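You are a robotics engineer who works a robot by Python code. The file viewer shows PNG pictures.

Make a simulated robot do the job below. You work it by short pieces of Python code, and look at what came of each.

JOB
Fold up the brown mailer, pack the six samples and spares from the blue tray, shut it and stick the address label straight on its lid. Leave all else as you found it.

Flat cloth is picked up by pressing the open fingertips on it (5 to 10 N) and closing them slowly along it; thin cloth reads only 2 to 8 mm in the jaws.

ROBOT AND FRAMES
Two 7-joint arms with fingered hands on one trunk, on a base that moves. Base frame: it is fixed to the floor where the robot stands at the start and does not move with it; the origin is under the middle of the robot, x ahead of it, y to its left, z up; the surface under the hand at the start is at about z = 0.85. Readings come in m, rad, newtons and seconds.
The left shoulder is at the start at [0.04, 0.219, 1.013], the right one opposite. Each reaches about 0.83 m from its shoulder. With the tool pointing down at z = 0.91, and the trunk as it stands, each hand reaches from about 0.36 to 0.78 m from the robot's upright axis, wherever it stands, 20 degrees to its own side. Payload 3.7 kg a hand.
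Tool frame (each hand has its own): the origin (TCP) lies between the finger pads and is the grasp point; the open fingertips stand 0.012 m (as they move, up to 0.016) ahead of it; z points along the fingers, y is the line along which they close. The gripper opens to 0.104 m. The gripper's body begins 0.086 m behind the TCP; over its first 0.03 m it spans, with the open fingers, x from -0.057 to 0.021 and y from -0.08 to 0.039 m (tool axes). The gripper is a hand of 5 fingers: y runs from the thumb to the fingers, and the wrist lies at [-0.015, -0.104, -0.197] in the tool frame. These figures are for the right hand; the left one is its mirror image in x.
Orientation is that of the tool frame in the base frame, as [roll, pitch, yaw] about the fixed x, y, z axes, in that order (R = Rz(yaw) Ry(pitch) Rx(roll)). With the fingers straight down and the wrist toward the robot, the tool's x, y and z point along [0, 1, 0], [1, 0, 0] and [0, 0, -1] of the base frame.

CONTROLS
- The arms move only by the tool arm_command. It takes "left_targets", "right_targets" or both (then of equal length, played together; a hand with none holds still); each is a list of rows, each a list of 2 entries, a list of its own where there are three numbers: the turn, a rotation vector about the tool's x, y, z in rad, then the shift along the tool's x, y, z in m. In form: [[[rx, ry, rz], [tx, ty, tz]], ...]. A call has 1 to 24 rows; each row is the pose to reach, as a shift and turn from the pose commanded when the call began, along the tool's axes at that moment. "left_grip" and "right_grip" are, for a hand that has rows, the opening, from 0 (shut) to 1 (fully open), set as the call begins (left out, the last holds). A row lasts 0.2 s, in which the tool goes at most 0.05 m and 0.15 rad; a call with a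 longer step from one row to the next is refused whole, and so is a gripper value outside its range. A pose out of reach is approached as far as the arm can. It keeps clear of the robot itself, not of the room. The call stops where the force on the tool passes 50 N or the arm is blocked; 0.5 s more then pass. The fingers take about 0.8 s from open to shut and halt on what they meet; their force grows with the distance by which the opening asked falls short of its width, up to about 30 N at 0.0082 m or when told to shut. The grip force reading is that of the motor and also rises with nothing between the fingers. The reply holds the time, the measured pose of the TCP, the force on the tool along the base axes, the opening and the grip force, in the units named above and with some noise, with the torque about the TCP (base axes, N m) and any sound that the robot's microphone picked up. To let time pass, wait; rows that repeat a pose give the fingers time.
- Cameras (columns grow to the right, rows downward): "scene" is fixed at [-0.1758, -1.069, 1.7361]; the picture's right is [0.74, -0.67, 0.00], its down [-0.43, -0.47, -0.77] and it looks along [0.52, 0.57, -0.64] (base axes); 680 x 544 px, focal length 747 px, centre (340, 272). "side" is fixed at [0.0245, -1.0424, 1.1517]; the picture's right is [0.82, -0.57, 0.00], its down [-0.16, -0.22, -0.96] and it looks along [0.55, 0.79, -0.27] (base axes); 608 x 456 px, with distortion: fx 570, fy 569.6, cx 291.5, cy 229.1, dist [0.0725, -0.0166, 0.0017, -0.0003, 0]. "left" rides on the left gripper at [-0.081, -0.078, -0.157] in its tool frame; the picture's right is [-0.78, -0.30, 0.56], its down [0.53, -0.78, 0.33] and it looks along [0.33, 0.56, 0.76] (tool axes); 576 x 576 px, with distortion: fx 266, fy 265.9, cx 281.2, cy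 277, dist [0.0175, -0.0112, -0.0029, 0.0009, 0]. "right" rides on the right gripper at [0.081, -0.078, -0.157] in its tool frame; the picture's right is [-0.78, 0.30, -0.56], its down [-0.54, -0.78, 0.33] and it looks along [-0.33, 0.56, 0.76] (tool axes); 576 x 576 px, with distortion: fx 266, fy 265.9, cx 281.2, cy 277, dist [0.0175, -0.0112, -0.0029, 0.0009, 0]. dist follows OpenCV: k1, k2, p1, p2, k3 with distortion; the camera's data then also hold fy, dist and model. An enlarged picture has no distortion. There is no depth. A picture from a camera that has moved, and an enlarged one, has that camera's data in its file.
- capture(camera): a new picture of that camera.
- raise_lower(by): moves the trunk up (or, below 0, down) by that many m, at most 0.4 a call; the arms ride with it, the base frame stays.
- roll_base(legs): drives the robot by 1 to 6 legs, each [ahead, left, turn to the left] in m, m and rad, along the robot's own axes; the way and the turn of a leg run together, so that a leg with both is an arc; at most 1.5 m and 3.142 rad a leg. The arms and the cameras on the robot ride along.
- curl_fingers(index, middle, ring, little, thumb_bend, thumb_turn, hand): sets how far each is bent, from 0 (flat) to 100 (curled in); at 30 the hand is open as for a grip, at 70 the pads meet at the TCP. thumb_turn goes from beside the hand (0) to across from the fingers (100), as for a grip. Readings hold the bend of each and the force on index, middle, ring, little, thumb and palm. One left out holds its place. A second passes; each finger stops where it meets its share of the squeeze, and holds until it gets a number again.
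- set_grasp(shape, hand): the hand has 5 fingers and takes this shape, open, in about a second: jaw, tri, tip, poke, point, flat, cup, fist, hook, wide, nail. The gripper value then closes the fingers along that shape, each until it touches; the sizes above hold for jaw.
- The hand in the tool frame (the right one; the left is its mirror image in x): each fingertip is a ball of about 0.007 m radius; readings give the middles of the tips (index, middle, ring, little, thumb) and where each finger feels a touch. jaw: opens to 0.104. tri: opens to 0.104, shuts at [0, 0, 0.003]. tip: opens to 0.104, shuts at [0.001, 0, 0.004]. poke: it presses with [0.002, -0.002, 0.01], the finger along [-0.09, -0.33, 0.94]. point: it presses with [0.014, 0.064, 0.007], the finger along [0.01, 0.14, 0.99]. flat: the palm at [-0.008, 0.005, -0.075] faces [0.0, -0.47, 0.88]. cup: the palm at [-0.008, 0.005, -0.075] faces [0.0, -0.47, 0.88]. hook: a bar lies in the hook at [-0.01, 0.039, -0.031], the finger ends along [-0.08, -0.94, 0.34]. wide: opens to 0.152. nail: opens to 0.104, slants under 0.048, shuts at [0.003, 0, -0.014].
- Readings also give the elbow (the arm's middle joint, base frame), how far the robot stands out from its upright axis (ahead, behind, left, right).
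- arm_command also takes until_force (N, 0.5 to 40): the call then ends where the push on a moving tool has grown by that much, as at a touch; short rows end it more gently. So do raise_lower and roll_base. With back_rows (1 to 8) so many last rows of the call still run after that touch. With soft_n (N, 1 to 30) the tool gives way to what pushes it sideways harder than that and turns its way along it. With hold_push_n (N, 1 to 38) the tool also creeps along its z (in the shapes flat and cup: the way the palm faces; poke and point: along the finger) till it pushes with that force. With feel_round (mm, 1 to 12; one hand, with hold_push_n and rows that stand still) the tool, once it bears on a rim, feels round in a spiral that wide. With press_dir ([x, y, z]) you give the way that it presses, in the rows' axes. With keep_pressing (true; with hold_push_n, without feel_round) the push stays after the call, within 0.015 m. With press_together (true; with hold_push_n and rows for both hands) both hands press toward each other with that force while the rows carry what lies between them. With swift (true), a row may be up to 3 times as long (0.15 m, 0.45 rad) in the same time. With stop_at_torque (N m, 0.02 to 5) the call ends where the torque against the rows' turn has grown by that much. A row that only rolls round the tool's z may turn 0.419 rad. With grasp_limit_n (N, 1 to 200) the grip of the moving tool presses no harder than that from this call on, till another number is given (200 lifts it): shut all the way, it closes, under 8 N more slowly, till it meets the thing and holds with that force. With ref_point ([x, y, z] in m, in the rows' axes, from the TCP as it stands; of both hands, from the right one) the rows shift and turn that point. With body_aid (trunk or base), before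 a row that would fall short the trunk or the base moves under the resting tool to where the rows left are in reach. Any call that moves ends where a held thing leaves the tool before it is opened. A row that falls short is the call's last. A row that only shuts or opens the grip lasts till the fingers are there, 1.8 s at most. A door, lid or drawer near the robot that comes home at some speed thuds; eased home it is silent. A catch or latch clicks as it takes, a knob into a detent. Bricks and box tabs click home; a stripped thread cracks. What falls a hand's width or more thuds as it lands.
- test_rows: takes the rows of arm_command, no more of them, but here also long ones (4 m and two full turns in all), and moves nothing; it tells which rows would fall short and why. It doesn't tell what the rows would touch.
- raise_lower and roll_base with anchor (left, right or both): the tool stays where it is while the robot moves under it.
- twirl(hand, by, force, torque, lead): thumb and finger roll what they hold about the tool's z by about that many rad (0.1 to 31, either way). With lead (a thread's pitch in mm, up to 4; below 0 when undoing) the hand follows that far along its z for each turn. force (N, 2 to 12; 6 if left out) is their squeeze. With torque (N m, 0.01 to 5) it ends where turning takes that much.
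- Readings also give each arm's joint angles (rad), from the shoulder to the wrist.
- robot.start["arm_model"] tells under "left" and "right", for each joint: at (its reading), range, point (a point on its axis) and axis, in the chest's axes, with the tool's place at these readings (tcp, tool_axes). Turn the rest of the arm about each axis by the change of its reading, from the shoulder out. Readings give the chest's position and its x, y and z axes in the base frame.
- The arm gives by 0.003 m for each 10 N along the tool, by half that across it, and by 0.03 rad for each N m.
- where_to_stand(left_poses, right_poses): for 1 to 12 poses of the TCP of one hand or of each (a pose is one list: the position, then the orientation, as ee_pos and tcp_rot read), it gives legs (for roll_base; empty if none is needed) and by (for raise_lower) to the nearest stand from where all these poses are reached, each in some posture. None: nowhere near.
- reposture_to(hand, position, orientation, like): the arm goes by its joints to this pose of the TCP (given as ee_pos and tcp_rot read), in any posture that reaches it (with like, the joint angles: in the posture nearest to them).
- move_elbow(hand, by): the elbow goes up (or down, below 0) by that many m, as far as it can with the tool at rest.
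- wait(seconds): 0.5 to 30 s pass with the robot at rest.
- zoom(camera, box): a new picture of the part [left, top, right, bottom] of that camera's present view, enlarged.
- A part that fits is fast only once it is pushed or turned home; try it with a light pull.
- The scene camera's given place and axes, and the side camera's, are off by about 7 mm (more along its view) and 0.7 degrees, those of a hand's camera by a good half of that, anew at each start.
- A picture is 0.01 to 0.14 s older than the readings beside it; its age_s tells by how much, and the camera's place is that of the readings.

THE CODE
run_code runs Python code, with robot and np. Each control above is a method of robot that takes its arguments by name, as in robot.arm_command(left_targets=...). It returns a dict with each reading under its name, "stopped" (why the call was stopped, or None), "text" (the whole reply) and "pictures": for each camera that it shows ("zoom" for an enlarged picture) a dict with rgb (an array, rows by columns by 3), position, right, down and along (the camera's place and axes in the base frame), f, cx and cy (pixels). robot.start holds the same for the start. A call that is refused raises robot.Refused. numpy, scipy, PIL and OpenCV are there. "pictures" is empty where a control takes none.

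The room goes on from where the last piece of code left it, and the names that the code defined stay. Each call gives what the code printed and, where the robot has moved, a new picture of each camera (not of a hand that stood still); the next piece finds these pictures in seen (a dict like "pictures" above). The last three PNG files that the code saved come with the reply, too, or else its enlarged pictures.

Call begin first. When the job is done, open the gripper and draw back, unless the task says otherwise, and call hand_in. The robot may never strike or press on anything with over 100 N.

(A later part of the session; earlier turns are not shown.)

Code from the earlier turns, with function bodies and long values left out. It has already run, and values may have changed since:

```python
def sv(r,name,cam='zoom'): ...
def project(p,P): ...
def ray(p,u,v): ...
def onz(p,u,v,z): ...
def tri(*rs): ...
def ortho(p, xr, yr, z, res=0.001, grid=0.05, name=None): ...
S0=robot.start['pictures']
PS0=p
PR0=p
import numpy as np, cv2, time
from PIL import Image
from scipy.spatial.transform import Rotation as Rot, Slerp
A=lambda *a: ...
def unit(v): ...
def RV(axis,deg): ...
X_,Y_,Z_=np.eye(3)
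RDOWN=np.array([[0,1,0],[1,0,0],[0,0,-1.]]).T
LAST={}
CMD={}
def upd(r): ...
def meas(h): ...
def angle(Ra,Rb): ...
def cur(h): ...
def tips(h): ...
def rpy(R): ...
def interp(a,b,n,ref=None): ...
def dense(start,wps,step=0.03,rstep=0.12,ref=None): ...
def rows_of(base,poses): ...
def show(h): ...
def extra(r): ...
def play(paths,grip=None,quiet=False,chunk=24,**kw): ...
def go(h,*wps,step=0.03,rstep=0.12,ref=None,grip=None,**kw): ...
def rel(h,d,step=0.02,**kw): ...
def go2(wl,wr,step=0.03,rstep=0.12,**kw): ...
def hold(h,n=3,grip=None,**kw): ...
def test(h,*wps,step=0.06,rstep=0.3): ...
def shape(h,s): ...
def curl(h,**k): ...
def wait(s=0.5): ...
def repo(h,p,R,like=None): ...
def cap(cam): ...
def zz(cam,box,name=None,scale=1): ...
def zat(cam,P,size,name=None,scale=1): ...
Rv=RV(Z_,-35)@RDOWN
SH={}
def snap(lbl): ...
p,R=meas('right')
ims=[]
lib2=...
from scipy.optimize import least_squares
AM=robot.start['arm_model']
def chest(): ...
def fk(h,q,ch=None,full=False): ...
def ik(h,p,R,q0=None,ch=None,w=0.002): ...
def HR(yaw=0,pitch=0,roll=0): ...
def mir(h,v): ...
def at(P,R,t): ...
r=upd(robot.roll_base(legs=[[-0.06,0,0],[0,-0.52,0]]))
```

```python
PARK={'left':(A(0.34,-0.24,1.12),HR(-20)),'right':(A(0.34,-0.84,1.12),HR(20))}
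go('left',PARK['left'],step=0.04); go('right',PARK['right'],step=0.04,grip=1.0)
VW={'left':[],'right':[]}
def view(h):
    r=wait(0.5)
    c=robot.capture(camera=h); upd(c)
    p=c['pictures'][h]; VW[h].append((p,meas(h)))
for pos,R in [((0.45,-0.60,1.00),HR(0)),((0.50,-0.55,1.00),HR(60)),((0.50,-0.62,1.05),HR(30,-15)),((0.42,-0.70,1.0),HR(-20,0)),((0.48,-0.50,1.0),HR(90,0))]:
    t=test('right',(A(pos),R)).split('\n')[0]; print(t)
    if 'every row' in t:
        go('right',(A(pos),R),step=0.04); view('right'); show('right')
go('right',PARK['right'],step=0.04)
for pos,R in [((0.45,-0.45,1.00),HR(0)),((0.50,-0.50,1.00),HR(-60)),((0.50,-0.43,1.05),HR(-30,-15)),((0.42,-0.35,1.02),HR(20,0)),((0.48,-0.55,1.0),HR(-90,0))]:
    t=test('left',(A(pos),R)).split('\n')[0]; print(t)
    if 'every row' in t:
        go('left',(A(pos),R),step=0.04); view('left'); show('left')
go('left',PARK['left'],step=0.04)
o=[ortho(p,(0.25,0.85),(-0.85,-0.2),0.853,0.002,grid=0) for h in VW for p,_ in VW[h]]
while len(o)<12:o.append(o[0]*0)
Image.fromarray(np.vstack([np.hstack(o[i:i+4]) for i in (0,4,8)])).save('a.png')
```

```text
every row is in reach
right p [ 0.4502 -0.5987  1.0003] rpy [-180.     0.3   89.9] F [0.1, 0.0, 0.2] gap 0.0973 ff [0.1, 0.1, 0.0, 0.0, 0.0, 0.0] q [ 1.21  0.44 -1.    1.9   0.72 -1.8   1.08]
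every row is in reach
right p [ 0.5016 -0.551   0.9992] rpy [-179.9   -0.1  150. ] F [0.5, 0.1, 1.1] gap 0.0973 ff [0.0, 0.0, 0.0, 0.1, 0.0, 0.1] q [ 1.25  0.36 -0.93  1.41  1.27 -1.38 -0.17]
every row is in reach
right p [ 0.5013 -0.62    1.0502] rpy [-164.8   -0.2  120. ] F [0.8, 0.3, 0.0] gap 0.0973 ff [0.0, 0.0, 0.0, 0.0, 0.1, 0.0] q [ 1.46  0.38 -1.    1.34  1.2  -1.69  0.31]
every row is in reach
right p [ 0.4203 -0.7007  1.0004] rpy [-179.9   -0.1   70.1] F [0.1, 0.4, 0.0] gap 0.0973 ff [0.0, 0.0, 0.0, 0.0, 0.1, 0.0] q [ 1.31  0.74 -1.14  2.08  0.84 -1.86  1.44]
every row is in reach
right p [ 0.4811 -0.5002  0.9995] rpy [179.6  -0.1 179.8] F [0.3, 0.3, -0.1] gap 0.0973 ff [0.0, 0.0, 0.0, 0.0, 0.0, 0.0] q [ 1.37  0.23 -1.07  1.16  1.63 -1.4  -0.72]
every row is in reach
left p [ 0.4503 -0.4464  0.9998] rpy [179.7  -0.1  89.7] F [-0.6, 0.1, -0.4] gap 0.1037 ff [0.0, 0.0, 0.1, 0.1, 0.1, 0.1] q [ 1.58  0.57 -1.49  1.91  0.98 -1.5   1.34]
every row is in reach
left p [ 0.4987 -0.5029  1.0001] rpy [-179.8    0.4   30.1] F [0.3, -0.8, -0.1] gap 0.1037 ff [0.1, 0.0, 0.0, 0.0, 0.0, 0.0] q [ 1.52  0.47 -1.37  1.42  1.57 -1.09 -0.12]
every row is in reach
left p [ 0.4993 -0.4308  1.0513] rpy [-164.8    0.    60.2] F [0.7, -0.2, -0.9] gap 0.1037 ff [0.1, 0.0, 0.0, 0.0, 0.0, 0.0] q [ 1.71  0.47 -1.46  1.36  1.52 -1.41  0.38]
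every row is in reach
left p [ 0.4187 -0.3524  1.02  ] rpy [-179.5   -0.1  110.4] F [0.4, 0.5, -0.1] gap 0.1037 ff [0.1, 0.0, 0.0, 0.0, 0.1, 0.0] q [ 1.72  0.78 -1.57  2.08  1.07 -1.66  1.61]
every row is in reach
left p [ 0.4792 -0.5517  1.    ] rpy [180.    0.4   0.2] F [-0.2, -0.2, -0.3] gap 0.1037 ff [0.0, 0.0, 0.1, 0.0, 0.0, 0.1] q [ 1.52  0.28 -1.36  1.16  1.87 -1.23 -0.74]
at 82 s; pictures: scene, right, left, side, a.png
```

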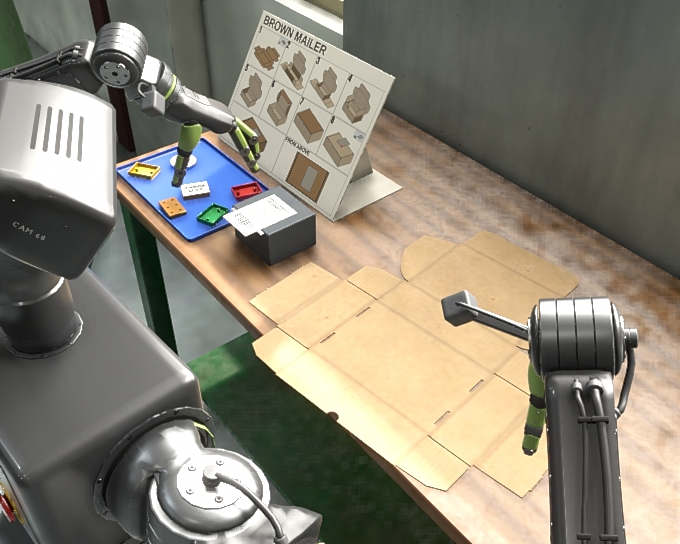

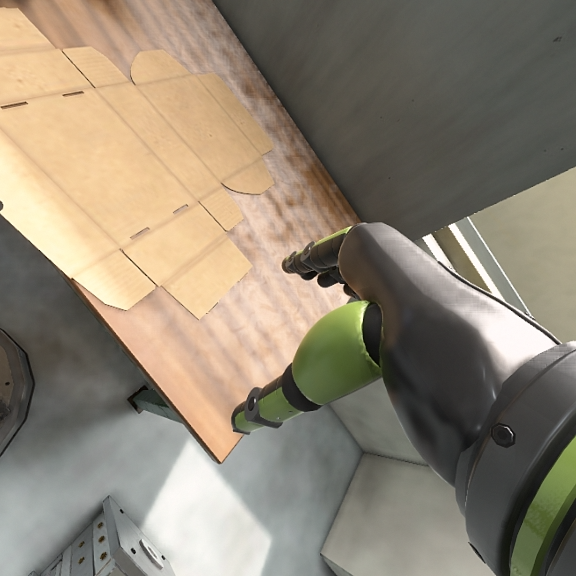

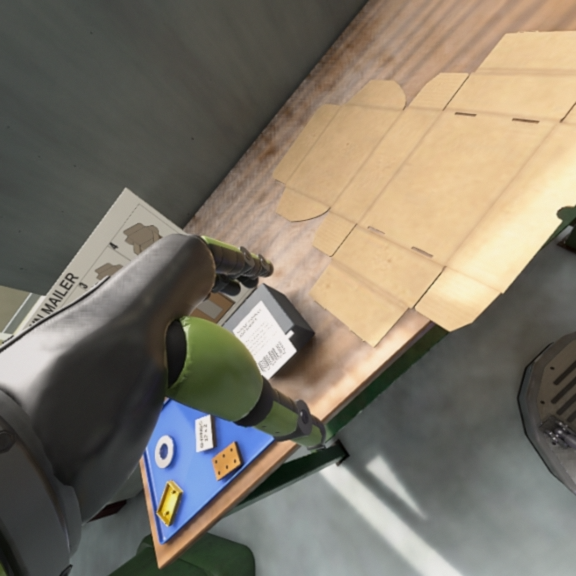

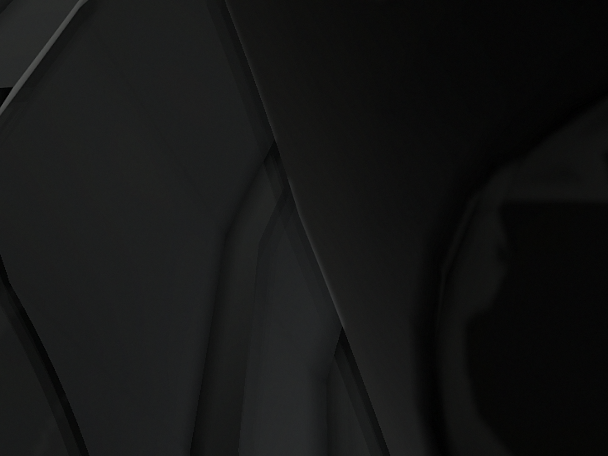

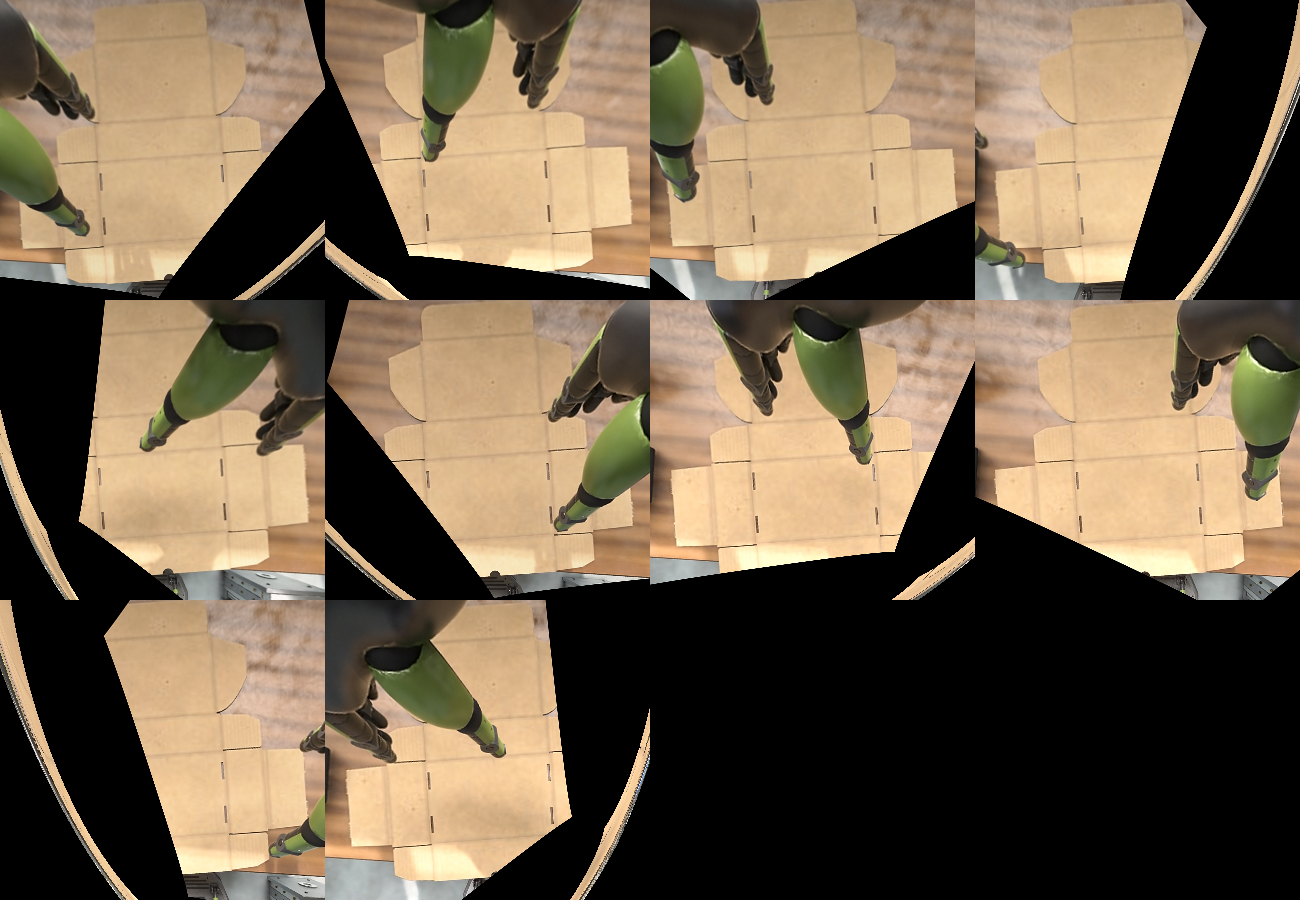

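```python
shape('right','poke')
R=HR(0)
t=A(LAST['right_fingertips'][0]); print(t)
go('right',at((0.60,-0.80,0.90),R,t),step=0.04)
r=rel('right',(0,0,-0.03)); 
r=rel('right',(0,0,-0.03),step=0.003,until_force=2.0); show('right'); print(tips('right')[0], r['text'])
r=wait(0.5); print(tips('right')[0],LAST['right_ft_force'])
rel('right',(0,0,0.04))
go('right',at((0.46,-0.60,0.90),R,t),step=0.04)
r=rel('right',(0,0,-0.03)); 
r=rel('right',(0,0,-0.03),step=0.003,until_force=2.0); show('right'); print(tips('right')[0])
r=wait(0.5); print(tips('right')[0],LAST['right_ft_force'])
rel('right',(0,0,0.06))
```

```text
[0.0026 0.0072 0.0047]
  >> stopped in row 7 (right hand): the force on the tool changed by as much as was asked; the commanded pose now lies on the row's line, as far along as the tool got 
right p [ 0.5945 -0.802   0.8607] rpy [-180.     0.    89.8] F [0.0, -0.8, 1.9] gap 0.0 ff [1.6, 0.0, 0.1, 0.0, 0.0, 0.1] q [ 1.12  0.68 -1.12  1.21  0.87 -1.01  0.55]
[ 0.5945 -0.7997  0.8577] t: 92.0
left_ee_pos: [0.3372, -0.2406, 1.1203]
left_tcp_rot: [-3.138, 0.009, 1.224]
left_ft_force: [0.1, 0.3, 0.2]
left_wrist_torque: [-0.04, -0.01, -0.01]
left_finger_gap: 0.1037
left_gripper_force: 0.0
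left_shape: jaw
left_bend: [30.0, 30.0, 30.0, 30.0, 30.0, 97.0]
left_finger forces: [0.0, 0.0, 0.0, 0.0, 0.0, 0.1]
left_fingertips: [[-0.0067, 0.0588, 0.0029], [0.0112, 0.0587, 0.0046], [0.0275, 0.06, -0.0004], [0.0439, 0.0568, -0.0188], [0.0003, -0.0593, 0.0021]]
left_joint angles: [1.847, 1.37, -1.304, 2.154, 1.634, -1.405, 0.485]
left_elbow: [0.0579, 0.0021, 1.1955]
right_ee_pos: [0.5945, -0.802, 0.8607]
right_tcp_rot: [-3.141, 0.0, 1.568]
right_ft_force: [0.0, -0.8, 1.9]
right_wrist_torque: [-0.02, 0.0, 0.03]
right_finger_gap: 0.0
right_gripper_force: 0.0
right_shape: poke
right_bend: [71.0, 93.0, 95.0, 96.0, 100.0, 100.0]
right_finger forces: [1.6, 0.0, 0.1, 0.0, 0.0, 0.1]
right_fingertips: [[0.0023, 0.0, 0.003], [-0.0089, -0.0034, -0.0471], [-0.025, -0.0074, -0.055], [-0.0373, -0.0082, -0.0609], [0.0061, -0.0028, -0.0405]]
right_touch: [[0.0052, 0.0035, 0.0113], -, -, -, -]
right_joint angles: [1.115, 0.675, -1.119, 1.21, 0.869, -1.011, 0.546]
right_elbow: [0.2157, -0.9303, 1.0622]
right joints allow a turn about the tool's z of: [1.571, -1.047]
trunk travel left (down, up): [-0.406, 0.066]
robot x, y, heading: [-0.0597, -0.524, -0.002]
stands out: [0.697, 0.34, 0.595, 0.478]
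chest position: [-0.0584, -0.5249, 1.1682]
chest axes: [[1.0, 0.0001, -0.0018], [-0.0001, 1.0, -0.0005], [0.0018, 0.0005, 1.0]]
stopped in row 7 (right hand): the force on the tool changed by as much as was asked; the commanded pose now lies on the row's line, as far along as the tool got
[ 0.5955 -0.8003  0.8574] [-0.8, 0.8, 1.9]
  >> stopped in row 5 (right hand): the force on the tool changed by as much as was asked; the commanded pose now lies on the row's line, as far along as the tool got 
right p [ 0.4519 -0.6023  0.8636] rpy [179.9   0.1  90.2] F [-0.3, 0.6, -0.1] gap 0.0 ff [0.2, 0.0, 0.0, 0.1, 0.1, 0.1] q [ 1.03  0.52 -1.25  1.84  0.52 -1.48  1.19]
[ 0.4536 -0.6002  0.8609]
[ 0.4533 -0.6006  0.8609] [0.1, -0.1, 0.1]
at 100 s; pictures: scene, right, side
```

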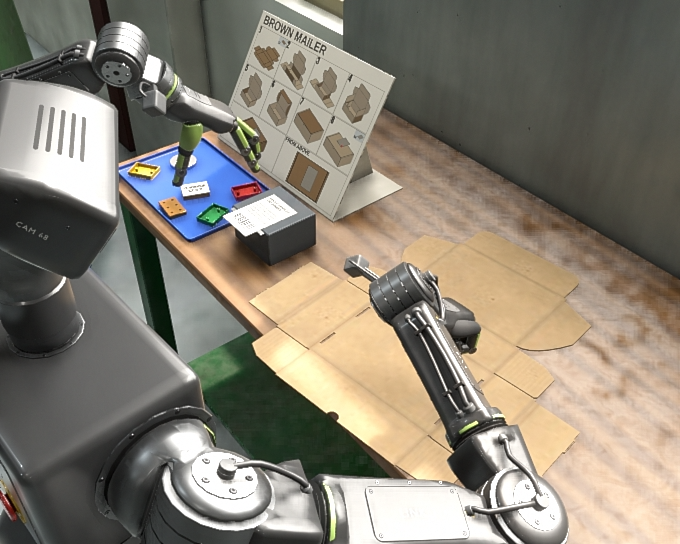

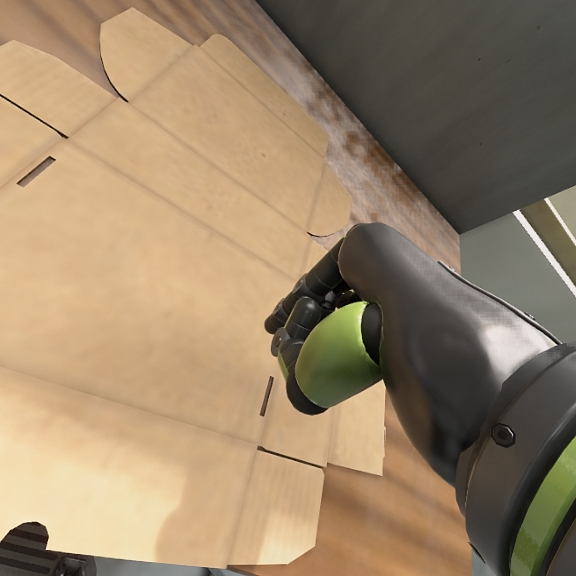

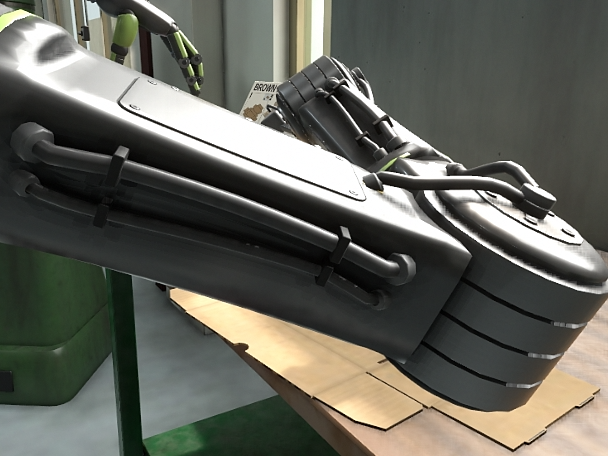

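```python
res=0.0007; xr=(0.2,0.85); yr=(-0.85,-0.1); ZB=0.8525
def o_(p): 
    return ortho(p,xr,yr,ZB,res,grid=0)
def hp(im):
    g=cv2.cvtColor(im,cv2.COLOR_RGB2GRAY).astype(np.float32)
    c=im[...,0].astype(np.float32)-im[...,2]
    return np.dstack([cv2.GaussianBlur(g,(0,0),1.5)-cv2.GaussianBlur(g,(0,0),8),0.7*(cv2.GaussianBlur(c,(0,0),1.5)-cv2.GaussianBlur(c,(0,0),8)),g*0])
ref=hp(o_(PS0))
feat=[(418,511),(427,636),(763,490),(771,615),(611,780),(425,694),(783,670),(408,454),(767,431),(413,345),(748,325),(303,459),(876,428),(314,700),(893,665),(604,236),(373,591),(1007,648),(993,431),(198,697),(182,478),(827,136),(305,165)]
def px2w(c,r): return A(xr[1]-r*res,yr[1]-c*res,ZB)
views=[('scene',PS0,None),('side',S0['side'],None),('right',PR0,None)]+[(h,p,m) for h in VW for p,m in VW[h]]
obs=[]
for vi,(cam,p,m) in enumerate(views):
    im=hp(o_(p)); n=0
    for fi,(c,r) in enumerate(feat):
        w=32;s=30
        T=ref[r-w:r+w+1,c-w:c+w+1]; I=im[r-w-s:r+w+s+1,c-w-s:c+w+s+1]
        if I.shape[0]!=2*(w+s)+1 or I.shape[1]!=2*(w+s)+1: continue
        M=cv2.matchTemplate(I,T,cv2.TM_CCOEFF_NORMED); _,mx,_,(j,i)=cv2.minMaxLoc(M)
        if mx>0.6 and 0<i<2*s and 0<j<2*s:
            uv=project(p,px2w(c+j-s,r+i-s)); H,W=p['rgb'].shape[:2]
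            if 5<uv[0]<W-5 and 5<uv[1]<H-5: obs.append((vi,fi,uv)); n+=1
    print(cam,n)
def corr(p,x,cam):
    q=dict(p); Rc=np.array([p['right'],p['down'],p['along']]).T
    Rn=Rc@Rot.from_rotvec(x[:3]).as_matrix()
    q['position']=np.asarray(p['position'])+Rc@x[3:6]; q['right'],q['down'],q['along']=Rn.T
    return q
cams=['scene','side','right','left']
# extra: fingertips seen in the side camera (zoom picture, nail 0.1)
def f(x):
    cx=x[:24].reshape(4,6); F=x[24:24+2*len(feat)].reshape(-1,2); vx=x[24+2*len(feat):].reshape(-1,6)
    out=[]
    Q=[corr(p,cx[cams.index(cam)]+(vx[i] if cam in('left','right') else 0),cam) for i,(cam,p,m) in enumerate(views)]
    for vi,fi,uv in obs:
        q=Q[vi]; o,d=ray(q,*uv); P=A(F[fi,0],F[fi,1],ZB); e=o+d*(ZB-o[2])/d[2]-P
        out+=list(e[:2]/0.0008)
    sg=np.array([[.009]*3+[.005,.005,.008]]*2+[[.005]*3+[.003]*3]*2)
    out+=list((cx/sg).ravel()); out+=list((vx/A(.002,.002,.002,.0005,.0005,.0005)).ravel())
    out+=list((F-np.array([px2w(*t)[:2] for t in feat])).ravel()/0.1)
    return np.array(out)
x0=np.r_[np.zeros(24),np.array([px2w(*t)[:2] for t in feat]).ravel(),np.zeros(6*len(views))]
s=least_squares(f,x0,loss='soft_l1',max_nfev=25)
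CAL={c:s.x[6*i:6*i+6] for i,c in enumerate(cams)}; FE=s.x[24:24+2*len(feat)].reshape(-1,2)
print(CAL); print(np.median(np.abs(s.fun[:2*len(obs)]))*0.8,'mm'); print(FE[:5])
```

```text
scene 23
side 21
right 15
left 11
left 13
left 15
left 11
left 8
right 10
right 15
right 15
right 8
right 13
{'scene': array([-0.0075,  0.0067, -0.0044,  0.0022, -0.0007,  0.0051]), 'side': array([-0.0029, -0.0024, -0.007 , -0.0025, -0.0003, -0.0041]), 'right': array([-0.005 , -0.0009,  0.0003,  0.0013,  0.0002,  0.0041]), 'left': array([ 0.0051,  0.007 ,  0.0021,  0.003 , -0.0044,  0.0084])}
0.21834478485358022 mm
[[ 0.4919 -0.4092]
 [ 0.4053 -0.4151]
 [ 0.5075 -0.6474]
 [ 0.4207 -0.6527]
 [ 0.3061 -0.5412]]
at 100 s; pictures: none, as the robot has not moved
```

```python
lib3=r'''
CAL=%s
def corr(p,x,cam=None):
    q=dict(p); Rc=np.array([p['right'],p['down'],p['along']]).T
    return q
def fixp(p,cam,base=None):
    """apply calibration; zoom pictures share the camera's axes"""
    x=np.array(CAL[cam]); q=dict(p); Rc=np.array([p['right'],p['down'],p['along']]).T
    Rn=Rc@Rot.from_rotvec(x[:3]).as_matrix()
    q['position']=np.asarray(p['position'])+Rc@x[3:6]; q['right'],q['down'],q['along']=Rn.T
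    return q
def cap(cam): return fixp(upd(robot.capture(camera=cam))['pictures'][cam],cam)
def zz(cam,box,name=None,scale=1):
    p=fixp(robot.zoom(camera=cam,box=[int(b) for b in box])['pictures']['zoom'],cam)
    if name: save(p['rgb'],name,scale)
    return p
def save(a,name,scale=1):
    im=Image.fromarray(a)
    if scale!=1: im=im.resize((int(im.width*scale),int(im.height*scale)),Image.LANCZOS)
    im.save(name)
def shape(h,s,w=0.6):
    upd(robot.set_grasp(shape=s,hand=h)); return wait(w)
def B(x,y=None,z=None):
    v=A(x) if y is None else A(x,y,z)
    return A(BOX[0],BOX[1],0.85)+v@RV(Z_,BOX[2]).T
def toB(P): return (A(P)-A(BOX[0],BOX[1],0.85))@RV(Z_,BOX[2])
def BR(yaw=0,pitch=0,roll=0): return HR(yaw+BOX[2],pitch,roll)
def orthoB(p,xr,yr,z,res=0.0006,grid=0.02,name=None):
    xs=np.arange(xr[1],xr[0],-res); ys=np.arange(yr[1],yr[0],-res)
    X,Y=np.meshgrid(xs,ys,indexing='ij'); P=B(np.stack([X,Y,np.full_like(X,z)],-1))
    uv=project(p,P).astype(np.float32)
    im=cv2.remap(p['rgb'],uv[...,0],uv[...,1],cv2.INTER_CUBIC)
    if grid:
        for x in np.arange(np.ceil(xr[0]/grid)*grid,xr[1],grid):
            r=int(round((xr[1]-x)/res)); cv2.putText(im,'%%d'%%round(x*1000),(2,r+4),0,0.35,(255,0,0),1)
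            for y in np.arange(np.ceil(yr[0]/grid)*grid,yr[1],grid):
                c=int(round((yr[1]-y)/res)); cv2.drawMarker(im,(c,r),(0,0,255),cv2.MARKER_CROSS,3,1)
        for y in np.arange(np.ceil(yr[0]/grid)*grid,yr[1],grid):
            c=int(round((yr[1]-y)/res)); cv2.putText(im,'%%d'%%round(y*1000),(c-12,12),0,0.33,(255,0,0),1)
    if name: Image.fromarray(im).save(name)
    return im
''' % {k:np.round(v,5).tolist() for k,v in CAL.items()}
print(PS0['right'],S0['scene']['right'],PS0['along'],S0['scene']['along'])
open('lib3.py','w').write(lib3); exec(lib3)
c=FE[:4].mean(0); d=(FE[0]+FE[1]-FE[2]-FE[3])/2
BOX=[c[0],c[1],np.degrees(np.arctan2(-d[0],d[1]))]; print(BOX,np.linalg.norm(d))
orthoB(fixp(PS0,'scene'),(-0.18,0.41),(-0.31,0.31),0.0033,0.0005,name='a.png')
print(toB(np.c_[FE,np.full(len(FE),0.85)])[:,:2]*1000)
```

```text
[ 0.74   -0.6726  0.    ] [ 0.74   -0.6726  0.    ] [ 0.5163  0.5681 -0.6408] [ 0.5163  0.5681 -0.6408]
[np.float64(0.45633701372860025), np.float64(-0.5310895608170048), np.float64(3.7309697513186757)] 0.23839300021842338
[[  43.3886  119.3139]
 [ -43.3886  119.0791]
 [  43.4554 -119.3949]
 [ -43.4554 -118.9981]
 [-150.5572   -0.3196]
 [ -83.3284  123.2934]
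 [ -81.5665 -124.0788]
 [  83.0431  123.9161]
 [  84.5587 -124.1262]
 [ 158.1819  115.2062]
 [ 158.6045 -115.7752]
 [  84.0842  195.4161]
 [  82.0418 -200.1413]
 [ -82.7956  199.5422]
 [ -83.0076 -200.9723]
 [ 225.9161  -21.3292]
 [ -10.154   154.0077]
 [ -76.1441 -277.256 ]
 [  75.4142 -281.3199]
 [ -75.9536  278.9439]
 [  75.723   279.376 ]
 [ 296.7145 -170.2291]
 [ 286.3492  180.9214]]
at 100 s; pictures: a.png
```

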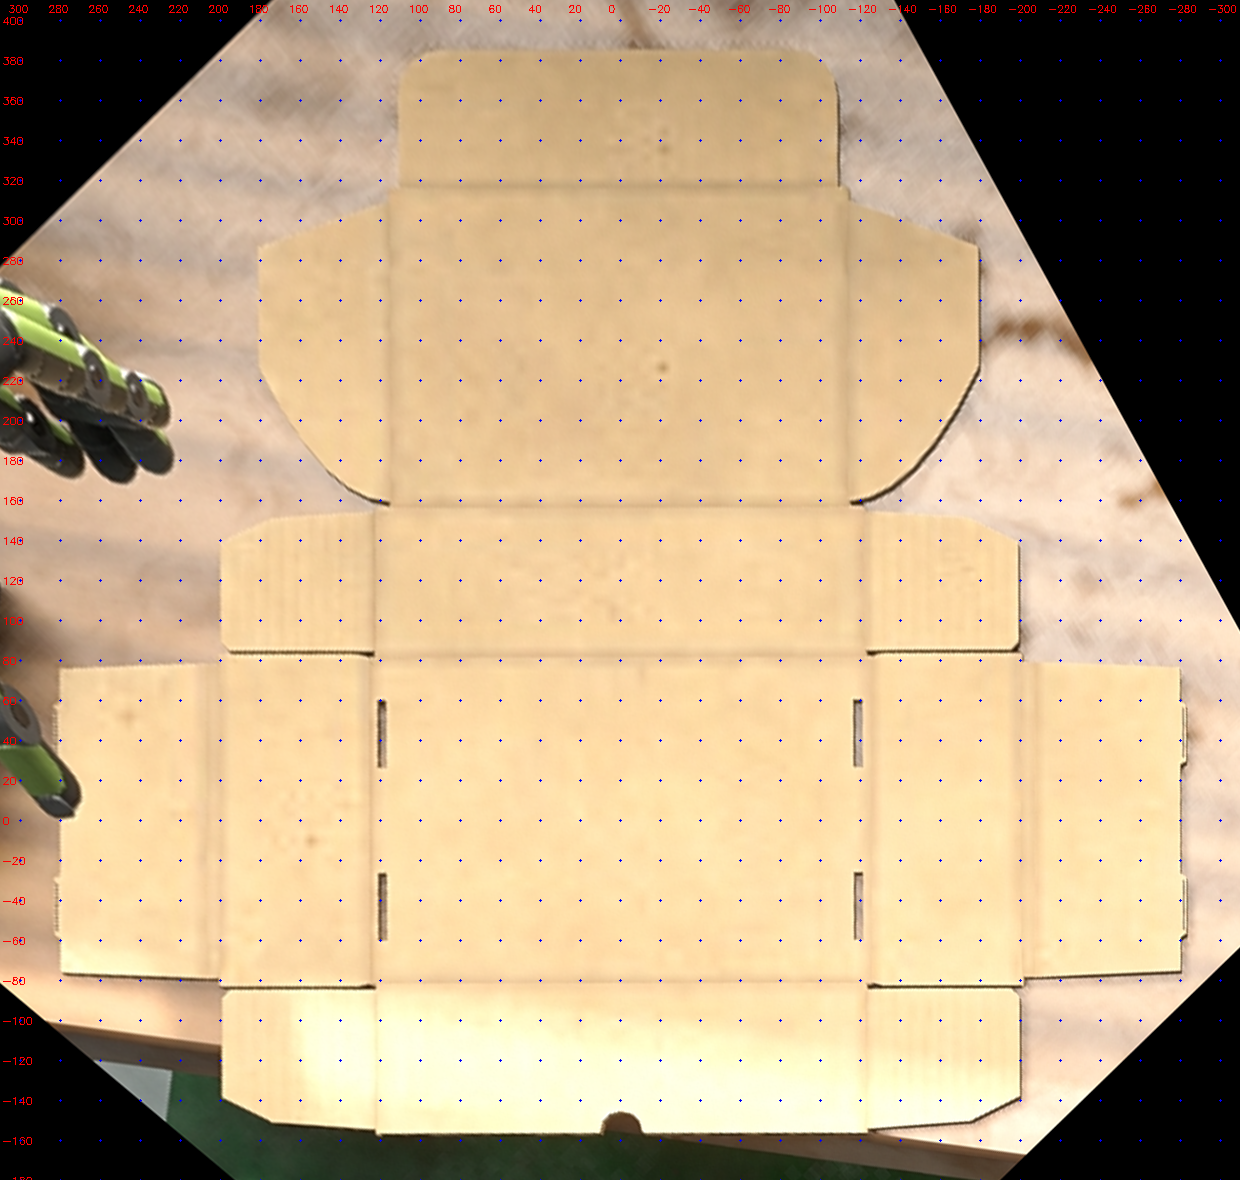

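```python
lib4=r'''
TH=0.0033
def _m(poly,s): return [(x,y*s) for x,y in poly]
# name: (parent, hinge point (mm), outward direction, polygon in flat coords (mm))
PAN={'base':(None,(0,0),(1,0),[(-81.5,-125.5),(81.5,-125.5),(81.5,125.5),(-81.5,125.5)]),
 'front':('base',(-81.5,0),(-1,0),[(-81.5,-122.5),(-157,-122.5),(-157,-10),(-146,0),(-157,10),(-157,122.5),(-81.5,122.5)]),
 'back':('base',(81.5,0),(1,0),[(81.5,-122.5),(158.5,-122.5),(158.5,122.5),(81.5,122.5)]),
 'lid':('back',(158.5,0),(1,0),[(158.5,-114.5),(316.5,-114.5),(316.5,114.5),(158.5,114.5)]),
 'tuck':('lid',(316.5,0),(1,0),[(316.5,-110),(366,-110),(380,-104),(386,-90),(386,90),(380,104),(366,110),(316.5,110)])}
for n,s in (('L',1),('R',-1)):
    PAN['fe'+n]=('front',(0,122.5*s),(0,s),_m([(-84.5,122.5),(-84.5,196),(-88,200),(-139,200),(-151,175),(-155,122.5)],s))
    PAN['be'+n]=('back',(0,122.5*s),(0,s),_m([(84.5,122.5),(84.5,196),(88,200),(139,200),(151,175),(155,122.5)],s))
    PAN['out'+n]=('base',(0,125.5*s),(0,s),_m([(-83,125.5),(-83,200.5),(83,200.5),(83,125.5)],s))
    PAN['top'+n]=('out'+n,(0,200.5*s),(0,s),_m([(-79,200.5),(-79,207.3),(79,207.3),(79,200.5)],s))
    PAN['in'+n]=('top'+n,(0,207.3*s),(0,s),_m([(-79,207.3),(-76,280.5),(-59,280.5),(-57,284),(-29,284),(-27,280.5),(27,280.5),(29,284),(57,284),(59,280.5),(76,280.5),(79,207.3)],s))
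    PAN['wing'+n]=('lid',(0,114.5*s),(0,s),_m([(159.5,114.5),(162,128),(173,143),(195,161),(225,180),(287,180),(309,114.5)],s))
ANG={k:0.0 for k in PAN}
def panT(n,ang=None):
    ang=ANG if ang is None else ang
    par,hp_,d,_=PAN[n]
    if par is None: return np.eye(3),np.zeros(3)
    R,t=panT(par,ang); c=A(hp_[0]/1e3,hp_[1]/1e3,TH/2); ax=np.cross(A(d[0],d[1],0),Z_)
    Ri=RV(ax,ang[n]); return R@Ri,t+R@(c-Ri@c)
def panP(n,x,y,off=0.0,ang=None):
    """world point of flat coords (mm) on panel n; off (m) along inner normal from mid-plane"""
    R,t=panT(n,ang); return B(R@A(x/1e3,y/1e3,TH/2+off)+t)
def panN(n,ang=None): return RV(Z_,BOX[2])@panT(n,ang)[0]@Z_
def wa(**k): d=dict(ANG); d.update(k); return d
def overlay(p,name=None,ang=None,scale=1,only=None,col=(255,0,0)):
    im=cv2.resize(p['rgb'],None,fx=scale,fy=scale,interpolation=cv2.INTER_CUBIC)
    for n,v in PAN.items():
        if only and n not in only: continue
        P=np.array([panP(n,x,y,0,ang) for x,y in v[3]])
        if ((P-p['position'])@p['along']).min()<0.02: continue
        Q=np.vstack([np.linspace(P[i],P[(i+1)%len(P)],6) for i in range(len(P))])
        uv=(project(p,Q)+0.5)*scale-0.5
        cv2.polylines(im,[np.round(uv*16).astype(np.int32)],True,col,1,cv2.LINE_AA,4)
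    if name: Image.fromarray(im).save(name)
    return im
def fitang(n,x,y,p,u,v,lo=-20,hi=190,off=0):
    ts=np.arange(lo,hi,0.25); e=[np.linalg.norm(project(p,panP(n,x,y,off,wa(**{n:t})))-(u,v)) for t in ts]
    i=int(np.argmin(e)); return ts[i],round(e[i],1)
def tipT(h,i): return A(LAST[h+'_fingertips'][i])
def press(h,F=10,d=0.03,dirn=(0,0,-1),step=0.003):
    r=rel(h,unit(dirn)*d,step=step,until_force=F,quiet=True); return r
def ff(h): return LAST[h+'_finger forces']
def F(h): return A(LAST[h+'_ft_force'])
def ok(h,*wps):
    t=test(h,*wps); g='every row is in reach' in t
    if not g: print('  TEST',h,t[:400])
    return g
'''
open('lib4.py','w').write(lib4); exec(lib4)
rel('right',(0,0,0.05)); shape('right','jaw'); shape('left','flat')
print(LAST['left_fingertips'])
HOLD_R=(B(0.0,0.0,0.05),BR(90))
print(test('right',HOLD_R))
tm=tipT('left',1)
for yaw in (0,-20,-40):
    R=BR(yaw,0)
    print(yaw,test('left',at(B(-0.20,0.08,0.1),R,tm),at(B(-0.16,0.08,-0.012),R,tm),at(B(-0.09,0.08,0.07),R,tm))[:300])
```

```text
[[-0.0117, 0.0964, -0.025], [0.0094, 0.106, -0.0188], [0.0328, 0.098, -0.0234], [0.0547, 0.0732, -0.0339], [-0.0397, 0.0567, -0.0471]]
every row is in reach
right fingertips at the last pose, as now bent (base frame): [[0.447, -0.478, 0.896], [0.464, -0.472, 0.896], [0.48, -0.47, 0.9], [0.495, -0.474, 0.918], [0.46, -0.591, 0.899]]
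0 left hand would fall short: row 3, 4, 5, 6, 7, 8, 9, 10, 11 (row 3: joint 4 at its end (1 is at the shoulder); short by 0.05 m and 0.07 rad; another posture of the arm reaches the last pose; with body_aid the robot looks for a place from which the rows are in reach)
left fingertips at the last pose,
-20 left hand would fall short: row 2, 3, 4, 5, 6, 7, 8, 9, 10 (row 2: joint 4 at its end (1 is at the shoulder); short by 0.006 m and 0.0 rad; the last pose is in reach with the trunk moved by 0.05 m; with body_aid the robot looks for a place from which the rows are in reach)
left fingertips at the las
-40 left hand would fall short: row 3, 4, 5, 6, 7, 8, 9, 10 (row 3: joint 4 at its end (1 is at the shoulder); short by 0.04 m and 0.035 rad; the last pose is in reach with the trunk moved by 0.05 m; with body_aid the robot looks for a place from which the rows are in reach)
left fingertips at the last
at 104 s; pictures: scene, right, left, side
```

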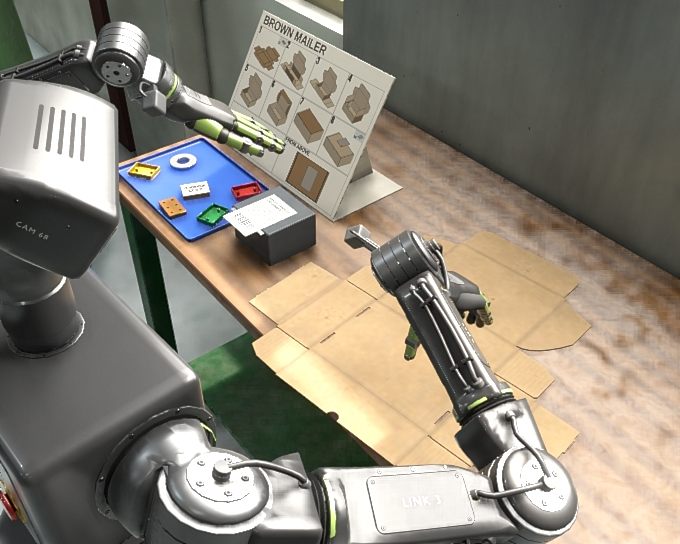

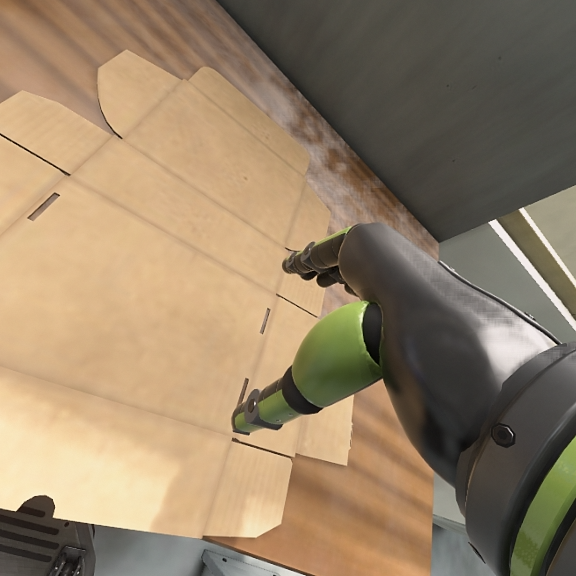

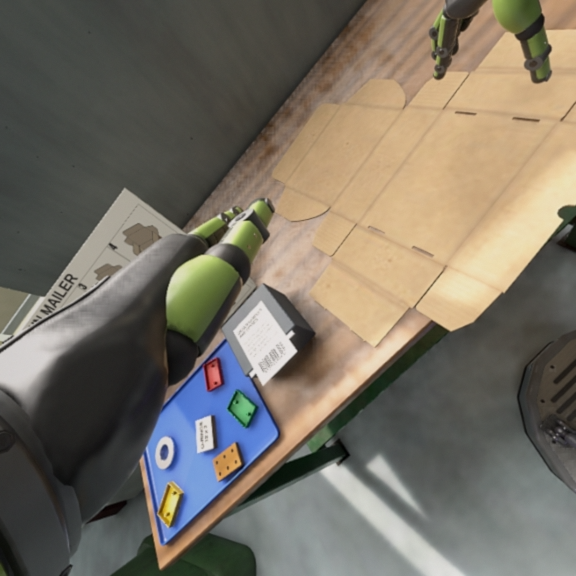

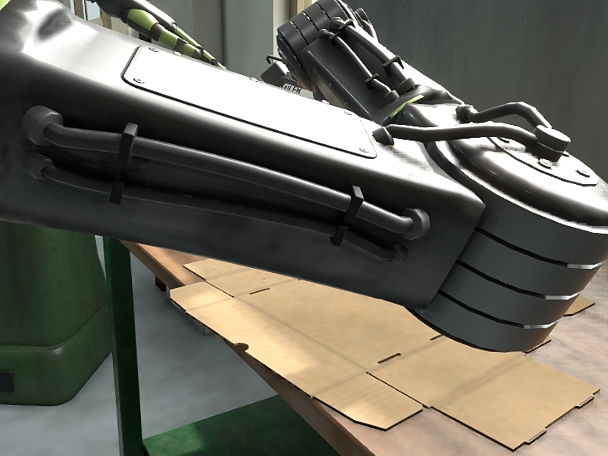

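```python
go('right',(A(0.36,-0.85,1.0),HR(20)),step=0.04)
w=(A(0.18,-0.98,0.95),HR(20,-45))
if ok('right',w):
    go('right',w,step=0.04); p=cap('right'); ortho(p,(-1.5,0.6),(-1.6,0.3),0.0,0.003,grid=0.2,name='a.png')
```

```text
at 111 s; pictures: scene, right, left, side, a.png
```

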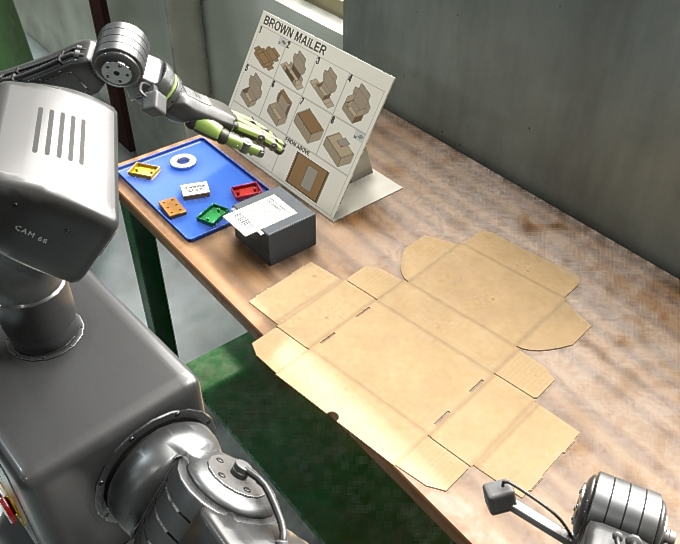

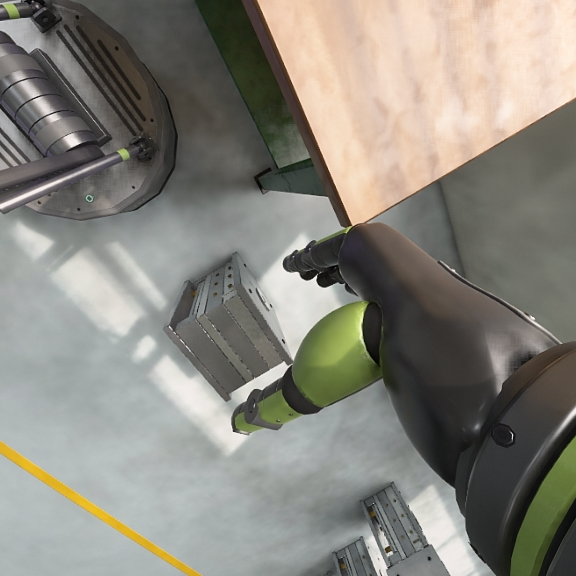

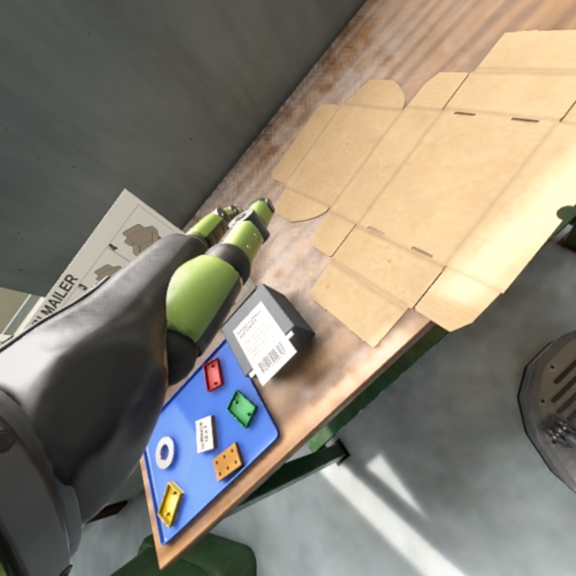

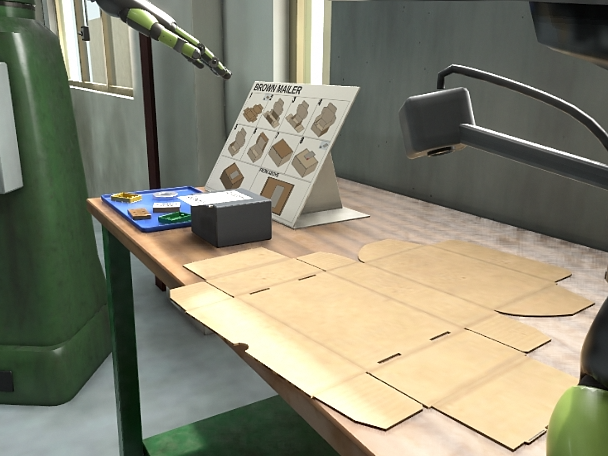

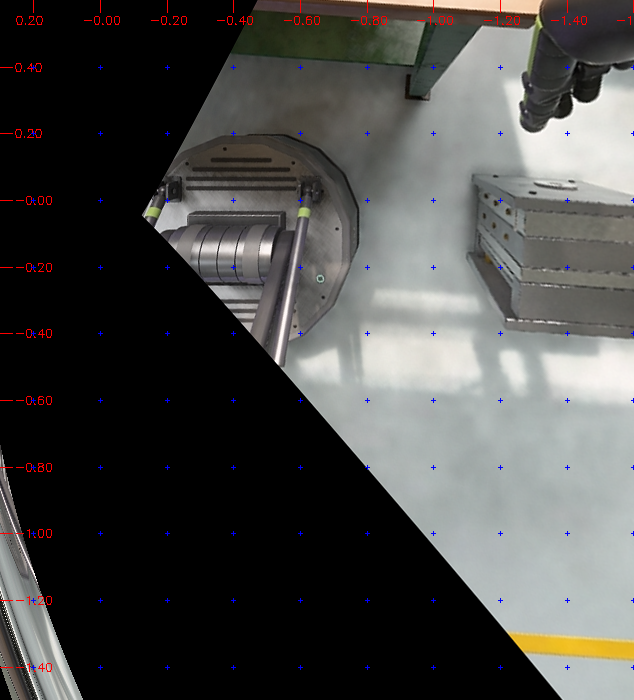

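```python
lib5=r'''
def drive(legs,**k):
    r=upd(robot.roll_base(legs=legs,**k))
    if 'anchor' not in k: CMD.clear()
    print('base',LAST['robot x, y, heading'],r['stopped'],extra(r)); return r
def trunk(by,**k):
    r=upd(robot.raise_lower(by=by,**k))
    if 'anchor' not in k: CMD.clear()
    print('chest',LAST['chest position'],r['stopped'],extra(r)); return r
def pushdown(h,N=12):
    r=hold(h,6,hold_push_n=N,keep_pressing=True,press_dir=(cur(h)[1].T@A(0,0,-1)).tolist()); show(h); return r
'''
open('lib5.py','w').write(lib5); exec(lib5)
go('right',(A(0.40,-0.80,1.0),HR(30)),step=0.04)
drive([[-0.13,0,0]])
R=BR(0,0)
wl=[at(B(-0.20,0.08,0.1),R,tm),at(B(-0.18,0.08,-0.012),R,tm),at(B(-0.09,0.08,0.07),R,tm)]
HOLD_R=(B(0.0,-0.03,0.04),BR(90))
print(ok('left',*wl),ok('right',HOLD_R))
```

```text
base [-0.192, -0.5256, 0.001] None 
  TEST left left hand would fall short: row 4 (row 4: joint 4 at its end (1 is at the shoulder); short by 0.009 m and 0.017 rad; another posture of the arm reaches the last pose; with body_aid the robot looks for a place from which the rows are in reach)
left fingertips at the last pose, as now bent (base frame): [[0.352, -0.479, 0.927], [0.36, -0.457, 0.921], [0.351, -0.434, 0.926], [0.326, -0.415, 0.935], [
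  TEST right right hand would fall short: row 6 (row 6: the arm is stretched; short by 0.027 m and 0.087 rad; no clear posture reaches the last pose from here; it does with the base 0.1 m ahead and 0.0 to the left; it does with the tool turned by [0.035, -0.524, 0.0] rad about the base axes; with body_aid the robot looks for a place from which the rows are in reach)
right fingertips at the last pose, as now be
False False
at 117 s; pictures: scene, right, left, side
```

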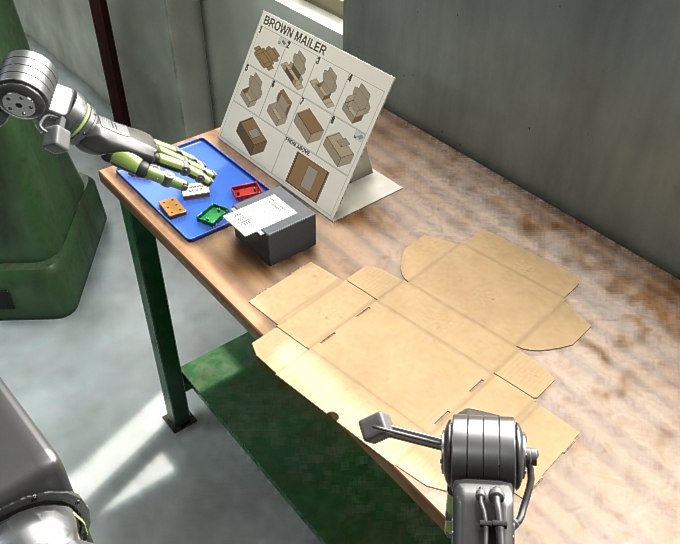

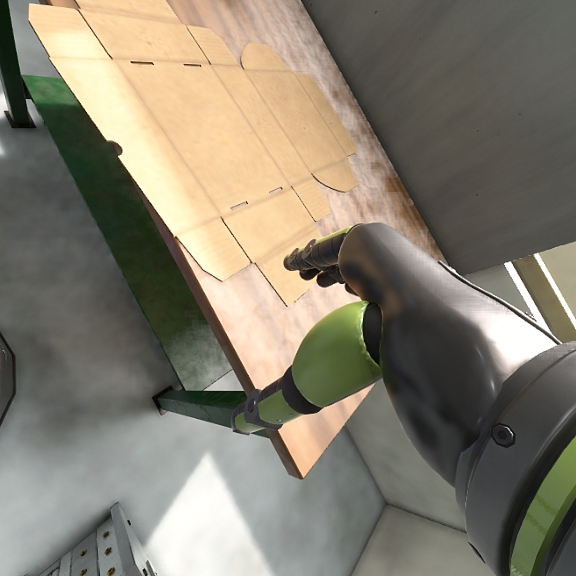

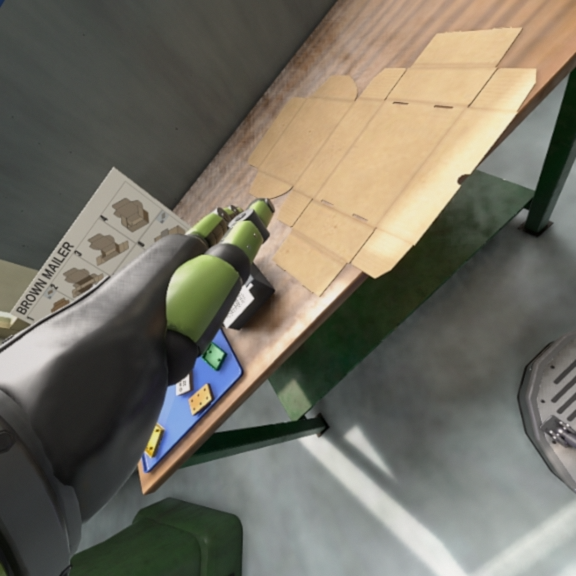

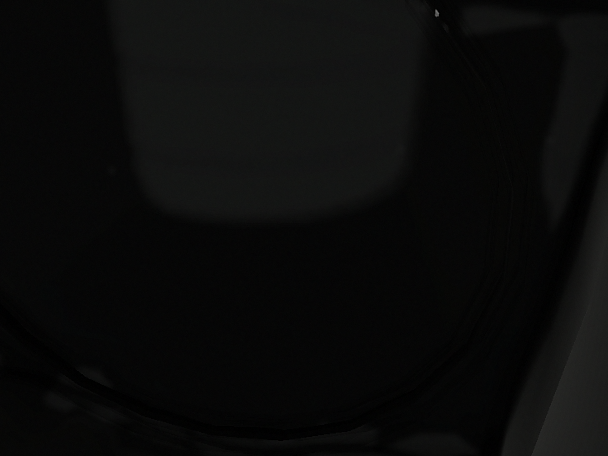

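```python
drive([[0.04,0,0]])
R=BR(-10,0)
wl=[at(B(-0.10,0.16,0.15),R,tm),at(B(-0.16,0.10,0.05),R,tm),at(B(-0.18,0.08,0.02),R,tm),at(B(-0.18,0.08,-0.010),R,tm)]
HOLD_R=(B(0.015,-0.04,0.04),BR(62))
print(ok('left',*wl),ok('right',HOLD_R))
if ok('right',HOLD_R):
    go('right',(B(0.015,-0.04,0.12),BR(62)),HOLD_R,step=0.04)
    rel('right',(0,0,-0.018)); press('right',3); pushdown('right',14); print(toB(tips('right')))
```

```text
base [-0.1525, -0.5249, 0.004] None 
True True
right p [ 0.4745 -0.5711  0.8636] rpy [178.5   0.6 155.9] F [-3.0, -4.4, 15.4] gap 0.0965 ff [0.0, 13.8, 0.0, 0.0, 0.9, 0.0] q [ 1.13  0.25 -0.99  0.9   1.37 -1.1  -0.73]
[[ 0.0366  0.0129  0.0117]
 [ 0.0517  0.0053  0.0115]
 [ 0.0667 -0.0001  0.0154]
 [ 0.0796 -0.012   0.0345]
 [-0.0125 -0.094   0.0108]]
at 128 s; pictures: scene, right, left, side
```

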